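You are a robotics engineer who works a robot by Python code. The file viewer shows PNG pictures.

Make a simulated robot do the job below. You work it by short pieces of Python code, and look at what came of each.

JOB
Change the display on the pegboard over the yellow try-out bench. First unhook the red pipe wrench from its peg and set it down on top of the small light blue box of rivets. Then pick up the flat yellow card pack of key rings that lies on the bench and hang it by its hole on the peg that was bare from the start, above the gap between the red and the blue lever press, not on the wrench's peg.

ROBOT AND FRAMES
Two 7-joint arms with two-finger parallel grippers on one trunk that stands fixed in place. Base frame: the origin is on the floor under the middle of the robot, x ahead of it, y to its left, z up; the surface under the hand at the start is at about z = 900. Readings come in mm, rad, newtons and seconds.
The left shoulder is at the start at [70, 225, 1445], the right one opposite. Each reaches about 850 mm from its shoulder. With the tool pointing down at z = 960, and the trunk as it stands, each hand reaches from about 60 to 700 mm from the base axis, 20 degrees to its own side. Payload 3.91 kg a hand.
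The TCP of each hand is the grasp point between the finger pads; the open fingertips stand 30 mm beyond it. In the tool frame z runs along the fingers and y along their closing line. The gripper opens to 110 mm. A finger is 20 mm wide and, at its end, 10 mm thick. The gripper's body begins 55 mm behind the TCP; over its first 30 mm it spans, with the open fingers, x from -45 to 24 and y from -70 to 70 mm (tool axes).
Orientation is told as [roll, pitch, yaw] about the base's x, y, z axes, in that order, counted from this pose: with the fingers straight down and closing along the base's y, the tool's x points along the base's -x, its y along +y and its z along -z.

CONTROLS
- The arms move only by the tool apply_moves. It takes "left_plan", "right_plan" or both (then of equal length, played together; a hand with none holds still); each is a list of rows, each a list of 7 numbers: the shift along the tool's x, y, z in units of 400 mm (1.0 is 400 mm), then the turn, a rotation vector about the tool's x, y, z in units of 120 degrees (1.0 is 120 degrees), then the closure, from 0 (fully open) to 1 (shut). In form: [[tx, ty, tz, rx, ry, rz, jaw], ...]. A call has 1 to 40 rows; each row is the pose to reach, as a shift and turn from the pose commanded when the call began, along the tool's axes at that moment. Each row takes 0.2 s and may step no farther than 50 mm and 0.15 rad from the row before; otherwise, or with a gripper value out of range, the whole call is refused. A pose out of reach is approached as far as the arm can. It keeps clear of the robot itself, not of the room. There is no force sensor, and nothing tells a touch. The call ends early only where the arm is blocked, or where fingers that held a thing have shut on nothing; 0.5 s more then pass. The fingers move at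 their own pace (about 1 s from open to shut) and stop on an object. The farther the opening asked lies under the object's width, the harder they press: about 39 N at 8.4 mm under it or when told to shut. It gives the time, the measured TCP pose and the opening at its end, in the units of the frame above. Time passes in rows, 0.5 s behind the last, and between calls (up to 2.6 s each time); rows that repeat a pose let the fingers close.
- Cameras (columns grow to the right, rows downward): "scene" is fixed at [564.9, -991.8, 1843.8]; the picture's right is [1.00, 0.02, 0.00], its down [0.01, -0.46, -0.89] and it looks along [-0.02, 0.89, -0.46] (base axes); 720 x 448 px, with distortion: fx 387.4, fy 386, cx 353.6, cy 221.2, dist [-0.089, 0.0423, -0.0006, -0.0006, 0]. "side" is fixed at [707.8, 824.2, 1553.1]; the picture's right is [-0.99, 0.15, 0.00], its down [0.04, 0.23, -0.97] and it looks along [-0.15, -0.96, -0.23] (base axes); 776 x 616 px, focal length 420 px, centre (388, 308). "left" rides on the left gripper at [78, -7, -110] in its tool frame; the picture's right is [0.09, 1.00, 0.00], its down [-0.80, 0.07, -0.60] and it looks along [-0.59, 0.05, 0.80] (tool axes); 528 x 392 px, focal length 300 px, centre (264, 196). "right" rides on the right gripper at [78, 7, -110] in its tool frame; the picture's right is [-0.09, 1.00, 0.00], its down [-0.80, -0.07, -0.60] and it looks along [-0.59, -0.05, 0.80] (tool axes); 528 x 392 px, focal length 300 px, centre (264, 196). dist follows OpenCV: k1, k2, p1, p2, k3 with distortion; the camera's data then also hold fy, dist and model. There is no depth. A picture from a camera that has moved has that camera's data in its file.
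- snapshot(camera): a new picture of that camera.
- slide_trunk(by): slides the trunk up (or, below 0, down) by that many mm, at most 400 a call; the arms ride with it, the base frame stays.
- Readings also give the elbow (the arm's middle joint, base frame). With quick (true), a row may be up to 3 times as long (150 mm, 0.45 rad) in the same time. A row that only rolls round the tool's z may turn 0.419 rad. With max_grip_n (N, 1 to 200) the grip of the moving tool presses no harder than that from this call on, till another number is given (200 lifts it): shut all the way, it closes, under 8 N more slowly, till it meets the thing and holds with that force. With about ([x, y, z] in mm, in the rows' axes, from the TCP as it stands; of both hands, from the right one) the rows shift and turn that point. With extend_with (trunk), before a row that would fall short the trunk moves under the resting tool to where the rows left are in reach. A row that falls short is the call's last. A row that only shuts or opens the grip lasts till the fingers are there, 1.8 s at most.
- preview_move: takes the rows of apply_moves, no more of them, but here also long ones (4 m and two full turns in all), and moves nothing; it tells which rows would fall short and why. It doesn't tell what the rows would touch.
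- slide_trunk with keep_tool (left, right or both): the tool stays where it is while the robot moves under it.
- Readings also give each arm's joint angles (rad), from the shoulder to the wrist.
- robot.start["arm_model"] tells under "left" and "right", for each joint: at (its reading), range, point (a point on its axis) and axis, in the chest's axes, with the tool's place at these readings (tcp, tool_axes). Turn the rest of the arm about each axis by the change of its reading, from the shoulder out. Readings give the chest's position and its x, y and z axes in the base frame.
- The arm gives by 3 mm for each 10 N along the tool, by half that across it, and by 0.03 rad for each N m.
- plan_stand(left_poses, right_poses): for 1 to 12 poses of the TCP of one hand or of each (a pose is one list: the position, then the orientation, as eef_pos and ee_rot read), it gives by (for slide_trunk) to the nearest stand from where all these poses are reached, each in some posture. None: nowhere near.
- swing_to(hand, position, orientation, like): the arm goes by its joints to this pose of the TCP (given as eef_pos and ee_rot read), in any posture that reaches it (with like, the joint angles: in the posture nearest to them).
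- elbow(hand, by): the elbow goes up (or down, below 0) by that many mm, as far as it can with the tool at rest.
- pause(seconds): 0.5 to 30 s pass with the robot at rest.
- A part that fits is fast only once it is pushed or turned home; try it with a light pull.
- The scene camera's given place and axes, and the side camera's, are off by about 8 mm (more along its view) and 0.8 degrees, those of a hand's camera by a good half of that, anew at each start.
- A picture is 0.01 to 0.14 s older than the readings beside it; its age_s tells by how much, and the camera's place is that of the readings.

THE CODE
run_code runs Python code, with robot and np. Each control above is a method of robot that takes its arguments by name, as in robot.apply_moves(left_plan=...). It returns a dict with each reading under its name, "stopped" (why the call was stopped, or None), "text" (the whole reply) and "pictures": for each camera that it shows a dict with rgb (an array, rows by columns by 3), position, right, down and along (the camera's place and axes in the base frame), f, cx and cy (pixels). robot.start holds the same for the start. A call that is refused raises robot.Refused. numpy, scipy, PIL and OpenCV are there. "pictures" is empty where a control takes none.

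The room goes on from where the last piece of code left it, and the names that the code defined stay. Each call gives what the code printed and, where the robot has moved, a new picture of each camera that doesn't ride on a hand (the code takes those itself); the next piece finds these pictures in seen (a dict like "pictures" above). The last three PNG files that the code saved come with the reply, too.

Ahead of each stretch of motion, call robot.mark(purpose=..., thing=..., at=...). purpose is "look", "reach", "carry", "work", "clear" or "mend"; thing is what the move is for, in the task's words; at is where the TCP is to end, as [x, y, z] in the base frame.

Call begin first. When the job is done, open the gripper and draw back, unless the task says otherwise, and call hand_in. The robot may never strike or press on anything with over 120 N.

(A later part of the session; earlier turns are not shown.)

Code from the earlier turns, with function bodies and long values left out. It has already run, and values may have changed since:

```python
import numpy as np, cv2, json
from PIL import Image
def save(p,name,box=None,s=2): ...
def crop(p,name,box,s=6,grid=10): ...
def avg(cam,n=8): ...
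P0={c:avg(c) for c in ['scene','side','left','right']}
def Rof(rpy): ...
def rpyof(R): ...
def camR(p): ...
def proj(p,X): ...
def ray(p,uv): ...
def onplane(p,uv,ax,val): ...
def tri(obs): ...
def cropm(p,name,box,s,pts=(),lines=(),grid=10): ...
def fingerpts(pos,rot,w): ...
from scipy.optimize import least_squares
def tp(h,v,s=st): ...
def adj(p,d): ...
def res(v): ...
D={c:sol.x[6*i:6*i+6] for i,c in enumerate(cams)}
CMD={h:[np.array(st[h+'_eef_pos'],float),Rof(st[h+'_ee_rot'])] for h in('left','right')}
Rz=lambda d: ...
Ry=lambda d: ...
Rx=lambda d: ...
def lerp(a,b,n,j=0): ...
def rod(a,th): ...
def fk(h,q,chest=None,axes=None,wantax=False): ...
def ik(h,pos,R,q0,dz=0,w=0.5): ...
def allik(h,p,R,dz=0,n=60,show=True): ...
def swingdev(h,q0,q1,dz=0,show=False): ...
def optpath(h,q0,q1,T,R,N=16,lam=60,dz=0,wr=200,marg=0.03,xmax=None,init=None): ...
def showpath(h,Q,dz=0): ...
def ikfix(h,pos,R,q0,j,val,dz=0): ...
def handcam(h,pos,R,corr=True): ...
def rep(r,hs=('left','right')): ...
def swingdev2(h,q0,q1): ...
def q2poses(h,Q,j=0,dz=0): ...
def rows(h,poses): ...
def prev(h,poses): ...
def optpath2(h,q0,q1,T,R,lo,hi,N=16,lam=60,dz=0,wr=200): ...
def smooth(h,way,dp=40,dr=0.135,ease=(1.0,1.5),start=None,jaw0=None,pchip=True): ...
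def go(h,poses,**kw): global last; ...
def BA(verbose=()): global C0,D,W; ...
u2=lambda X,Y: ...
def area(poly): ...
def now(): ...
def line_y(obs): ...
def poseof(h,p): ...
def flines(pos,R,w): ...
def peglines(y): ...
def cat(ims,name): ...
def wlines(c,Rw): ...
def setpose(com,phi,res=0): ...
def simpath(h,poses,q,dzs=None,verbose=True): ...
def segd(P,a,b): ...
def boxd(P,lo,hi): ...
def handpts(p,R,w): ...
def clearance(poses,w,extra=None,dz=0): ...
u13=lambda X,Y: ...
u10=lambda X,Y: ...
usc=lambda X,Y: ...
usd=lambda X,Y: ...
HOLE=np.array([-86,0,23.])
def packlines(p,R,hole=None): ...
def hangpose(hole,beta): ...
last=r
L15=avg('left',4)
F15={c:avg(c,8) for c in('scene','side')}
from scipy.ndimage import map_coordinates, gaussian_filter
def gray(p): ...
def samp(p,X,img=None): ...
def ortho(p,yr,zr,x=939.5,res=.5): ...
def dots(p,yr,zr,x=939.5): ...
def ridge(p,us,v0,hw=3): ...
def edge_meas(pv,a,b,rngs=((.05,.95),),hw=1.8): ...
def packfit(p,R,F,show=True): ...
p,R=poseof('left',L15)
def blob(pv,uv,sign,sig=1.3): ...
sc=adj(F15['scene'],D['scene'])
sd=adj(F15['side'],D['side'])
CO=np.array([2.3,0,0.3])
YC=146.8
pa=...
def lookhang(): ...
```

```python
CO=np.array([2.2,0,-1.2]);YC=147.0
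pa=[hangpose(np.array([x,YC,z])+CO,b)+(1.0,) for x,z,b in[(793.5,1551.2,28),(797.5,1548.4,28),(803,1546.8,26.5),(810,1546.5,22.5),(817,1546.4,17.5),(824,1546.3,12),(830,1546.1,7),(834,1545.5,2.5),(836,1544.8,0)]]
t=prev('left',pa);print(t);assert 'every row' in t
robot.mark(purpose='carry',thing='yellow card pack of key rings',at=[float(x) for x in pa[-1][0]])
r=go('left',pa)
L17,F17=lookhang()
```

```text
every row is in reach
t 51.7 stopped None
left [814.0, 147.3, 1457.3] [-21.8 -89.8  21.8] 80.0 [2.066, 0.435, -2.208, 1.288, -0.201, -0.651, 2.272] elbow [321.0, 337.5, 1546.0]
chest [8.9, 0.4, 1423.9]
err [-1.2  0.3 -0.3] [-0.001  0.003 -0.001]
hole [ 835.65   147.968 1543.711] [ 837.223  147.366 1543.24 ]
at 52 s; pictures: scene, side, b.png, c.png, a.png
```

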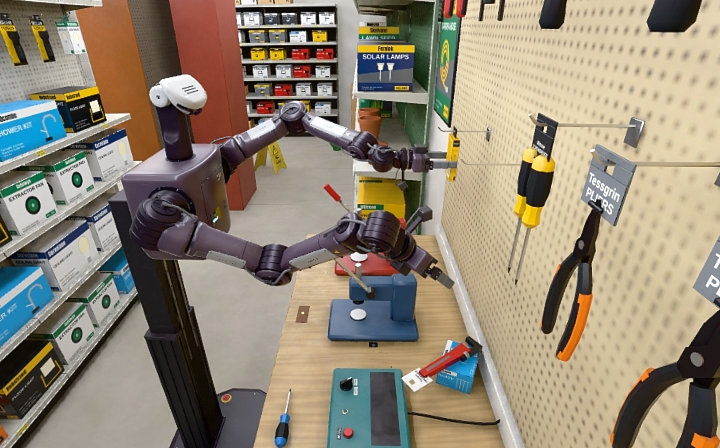

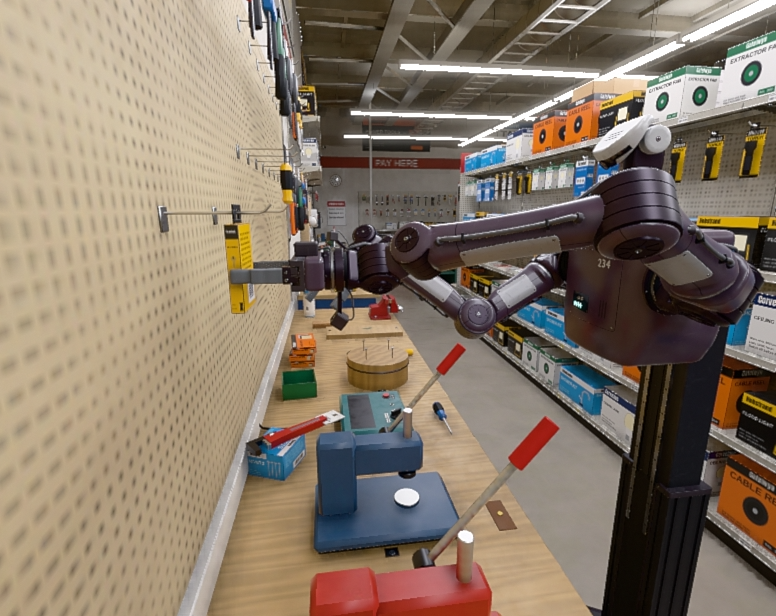

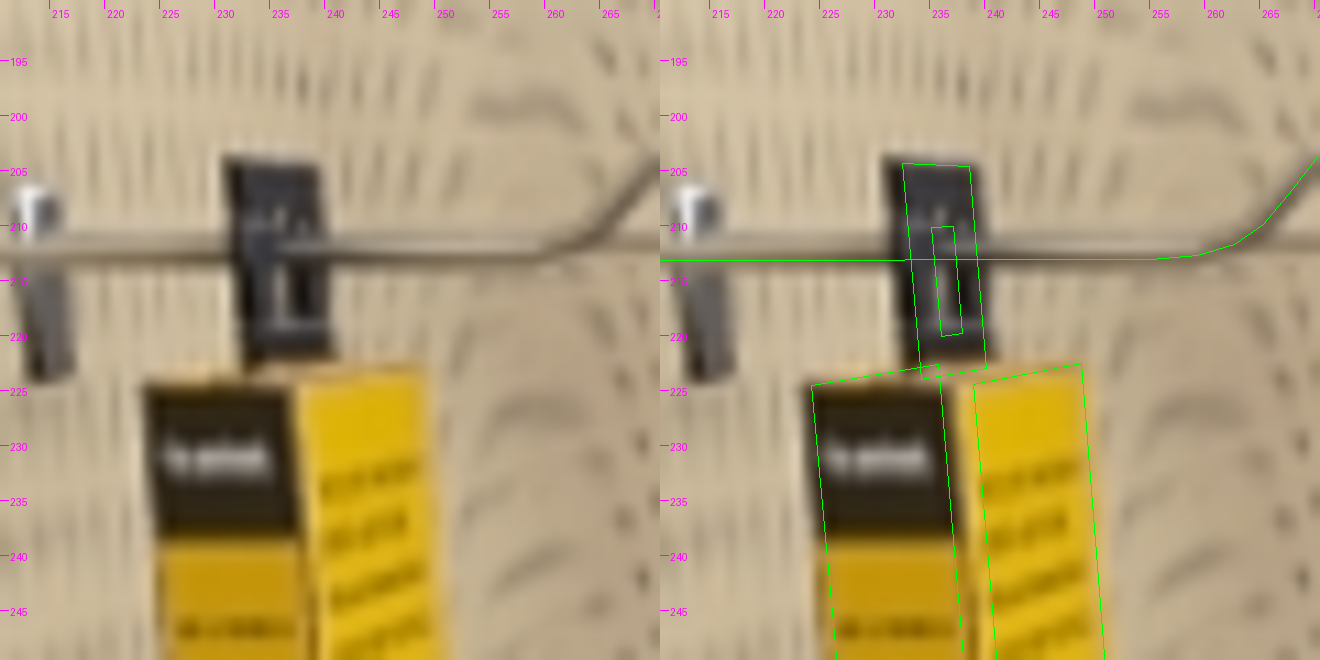

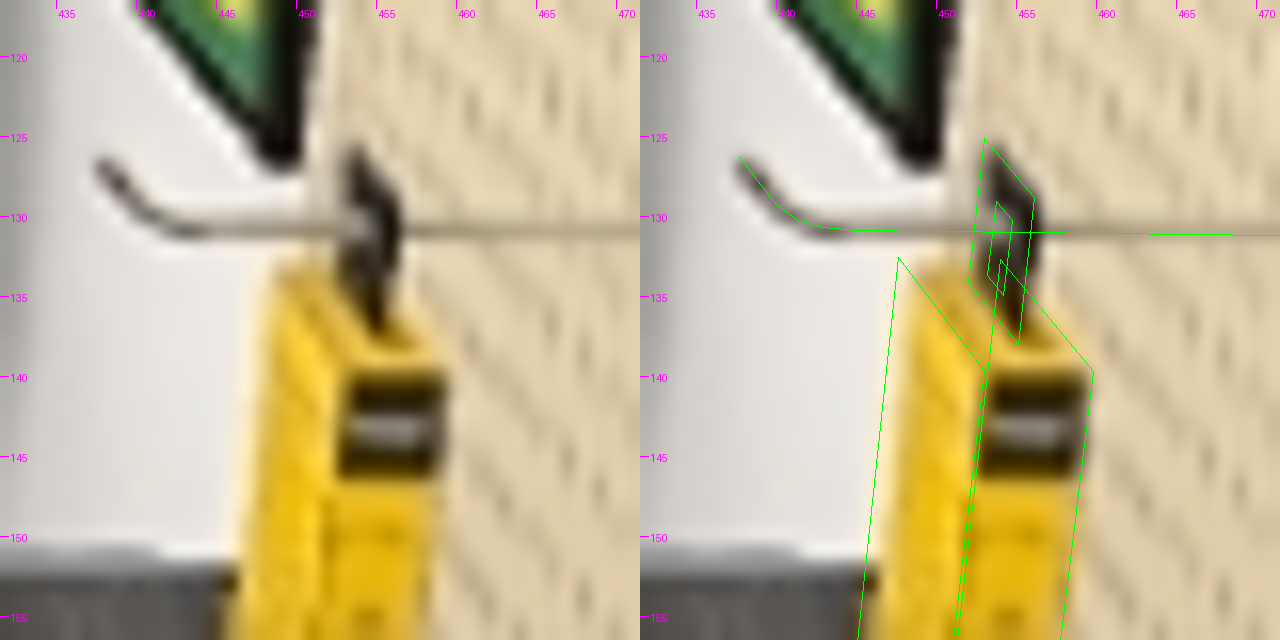

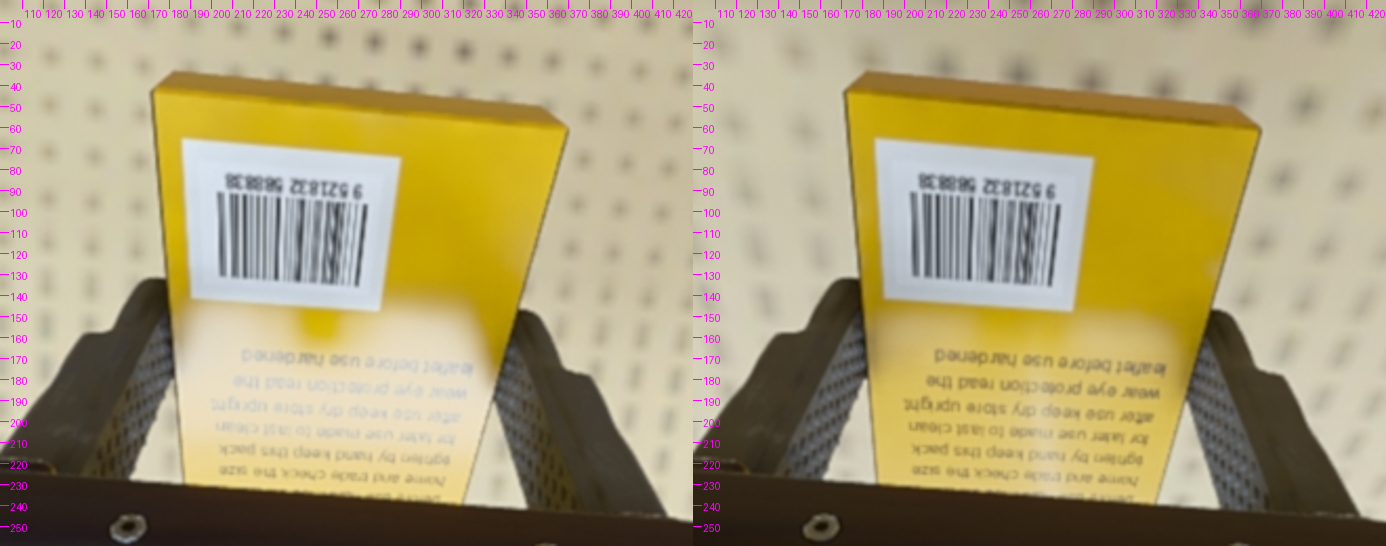

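```python
Tl=CMD['left'][0]+[0,0,-1.5];Rl=CMD['left'][1]
Tb=Tl+[-160,0,0]
pa=[(Tl,Rl,1.0),(Tl,Rl,0.0)]+smooth('left',[(Tb,Rl,0.0)],start=(Tl,Rl),dp=32,ease=(1.5,1.5))
t=prev('left',pa);print(len(pa),t,clearance(pa,110));assert 'every row' in t
robot.mark(purpose='clear',thing='yellow card pack of key rings',at=[float(x) for x in Tb])
r=go('left',pa);rep(r)
L18=avg('left',4);V18=avg('right',4);F18={c:avg(c,8) for c in('scene','side')}
crop(L18,'a.png',(100,0,430,260),3.3)
cat([crop(F18['side'],'b.png',(150,185,380,330),4),crop(F18['scene'],'b.png',(380,315,500,405),6)],'b.png')
cat([Image.fromarray(np.clip(np.abs(F18[c]['rgb'].astype(int)-P0[c]['rgb'])*3,0,255).astype(np.uint8)) for c in('scene','side')],'c.png')
```

```text
9 every row is in reach {'wpeg': (237, 1), 'bpeg': (62, 1), 'wall': (93, 1), 'bench': (436, 0), 'blever': (177, 8), 'rlever': (208, 8), 'bpress': (211, 7), 'rpress': (268, 0), 'teal': (517, 2), 'tools': (517, 0)}
t 55.0 stopped None
left [651.2, 149.9, 1455.6] [-13.  -89.9  12.9] 109.5 [2.248, 0.778, -2.131, 1.986, -0.44, -0.977, 2.344] elbow [253.9, 422.4, 1560.1]
chest [7.0, 0.1, 1424.8]
err [-4.   2.9 -0.5] [-0.     0.002 -0.002]
t 55.0 stopped None
left [651.2, 149.9, 1455.6] [-13.  -89.9  12.9] 109.5 [2.248, 0.778, -2.131, 1.986, -0.44, -0.977, 2.344] elbow [253.9, 422.4, 1560.1]
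right [708.6, -261.7, 1337.1] [   0.2   45.  -146.8] 110.2 [1.014, -0.195, 0.478, 1.386, 0.298, -1.749, 2.018] elbow [329.0, -176.2, 1283.0]
chest [7.0, 0.1, 1424.8]
at 55 s; pictures: scene, side, a.png, b.png, c.png
```

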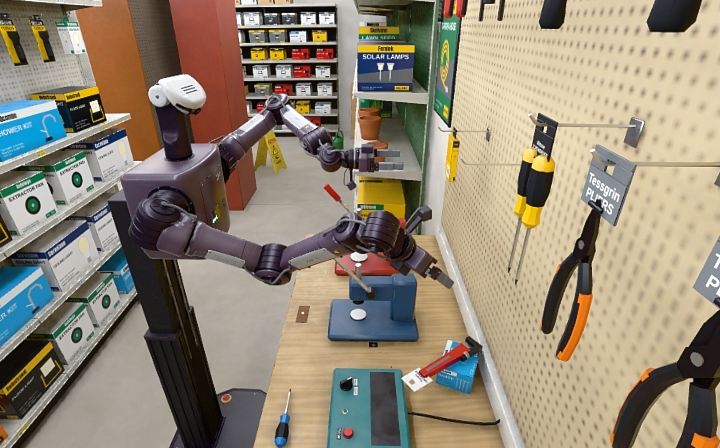

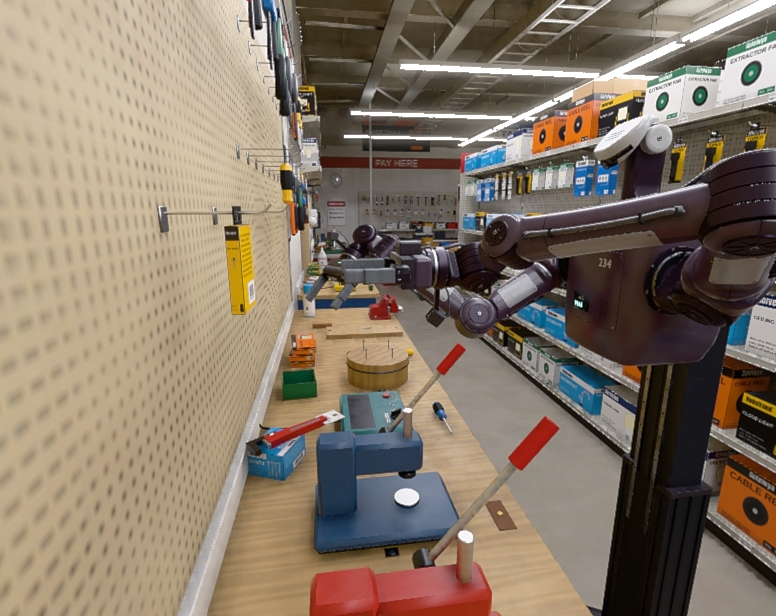

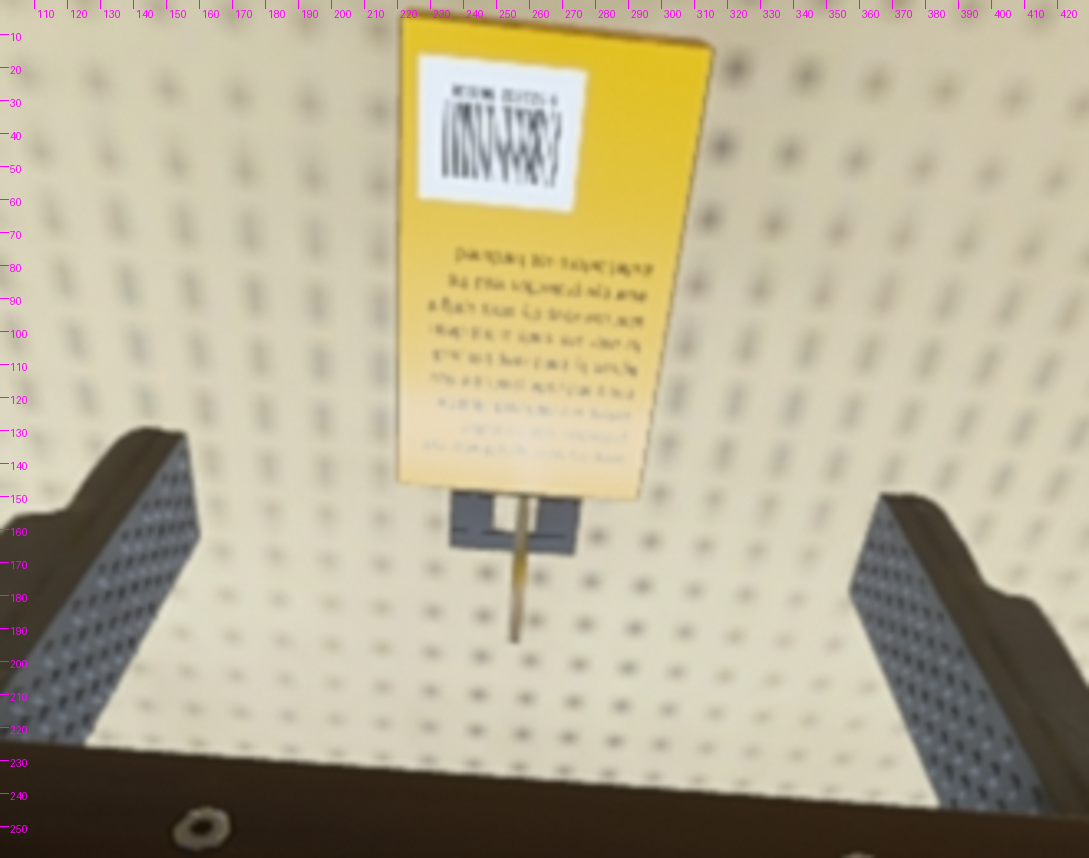

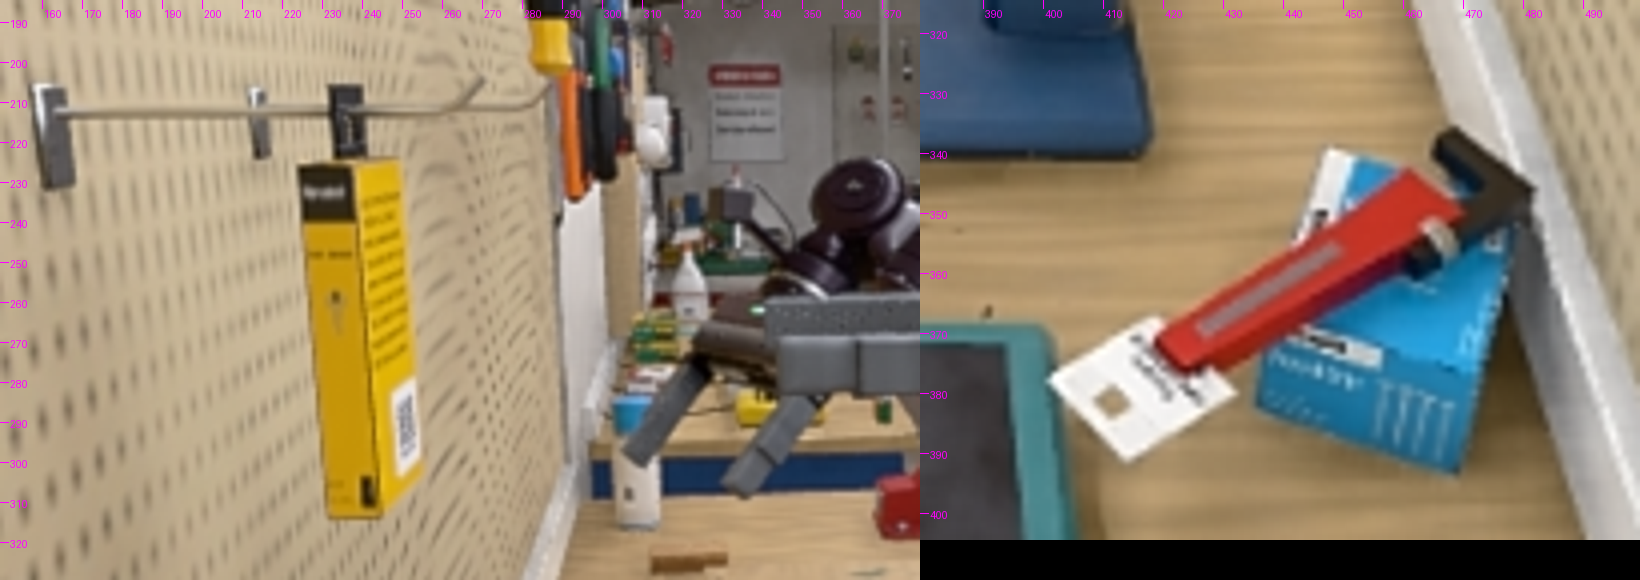

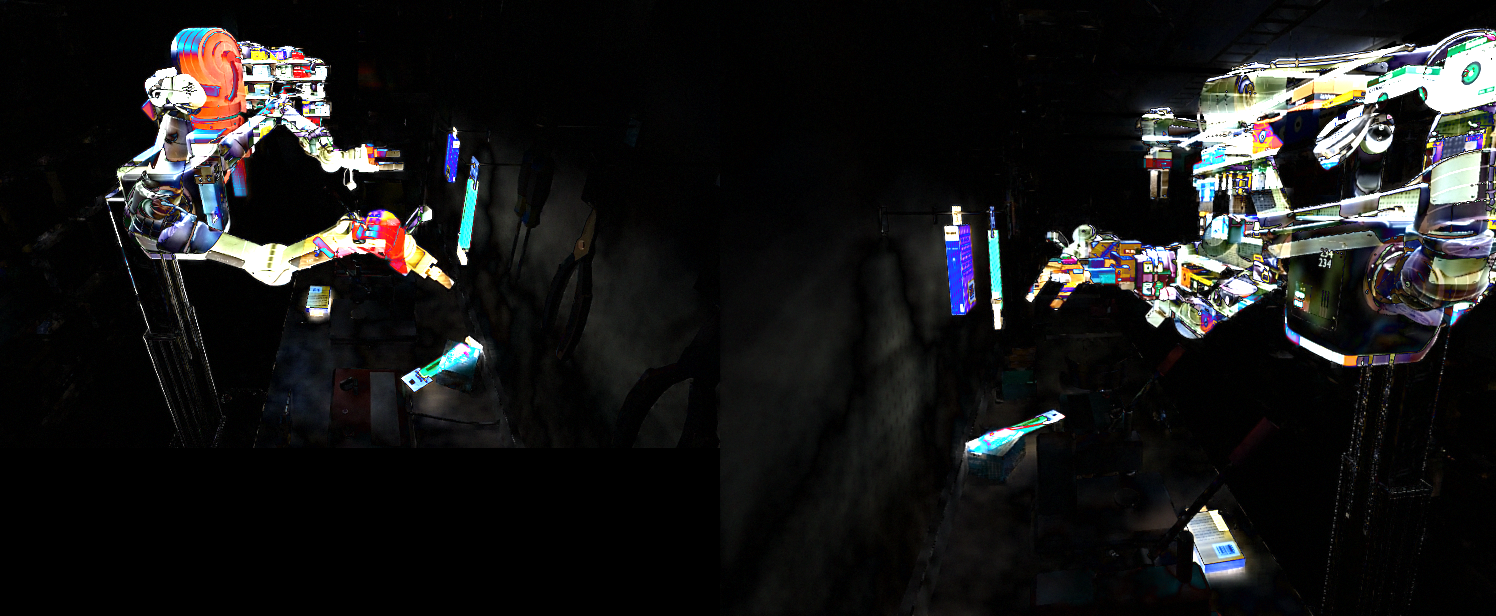

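Request:
hand_in()

```text
Handed in.
```

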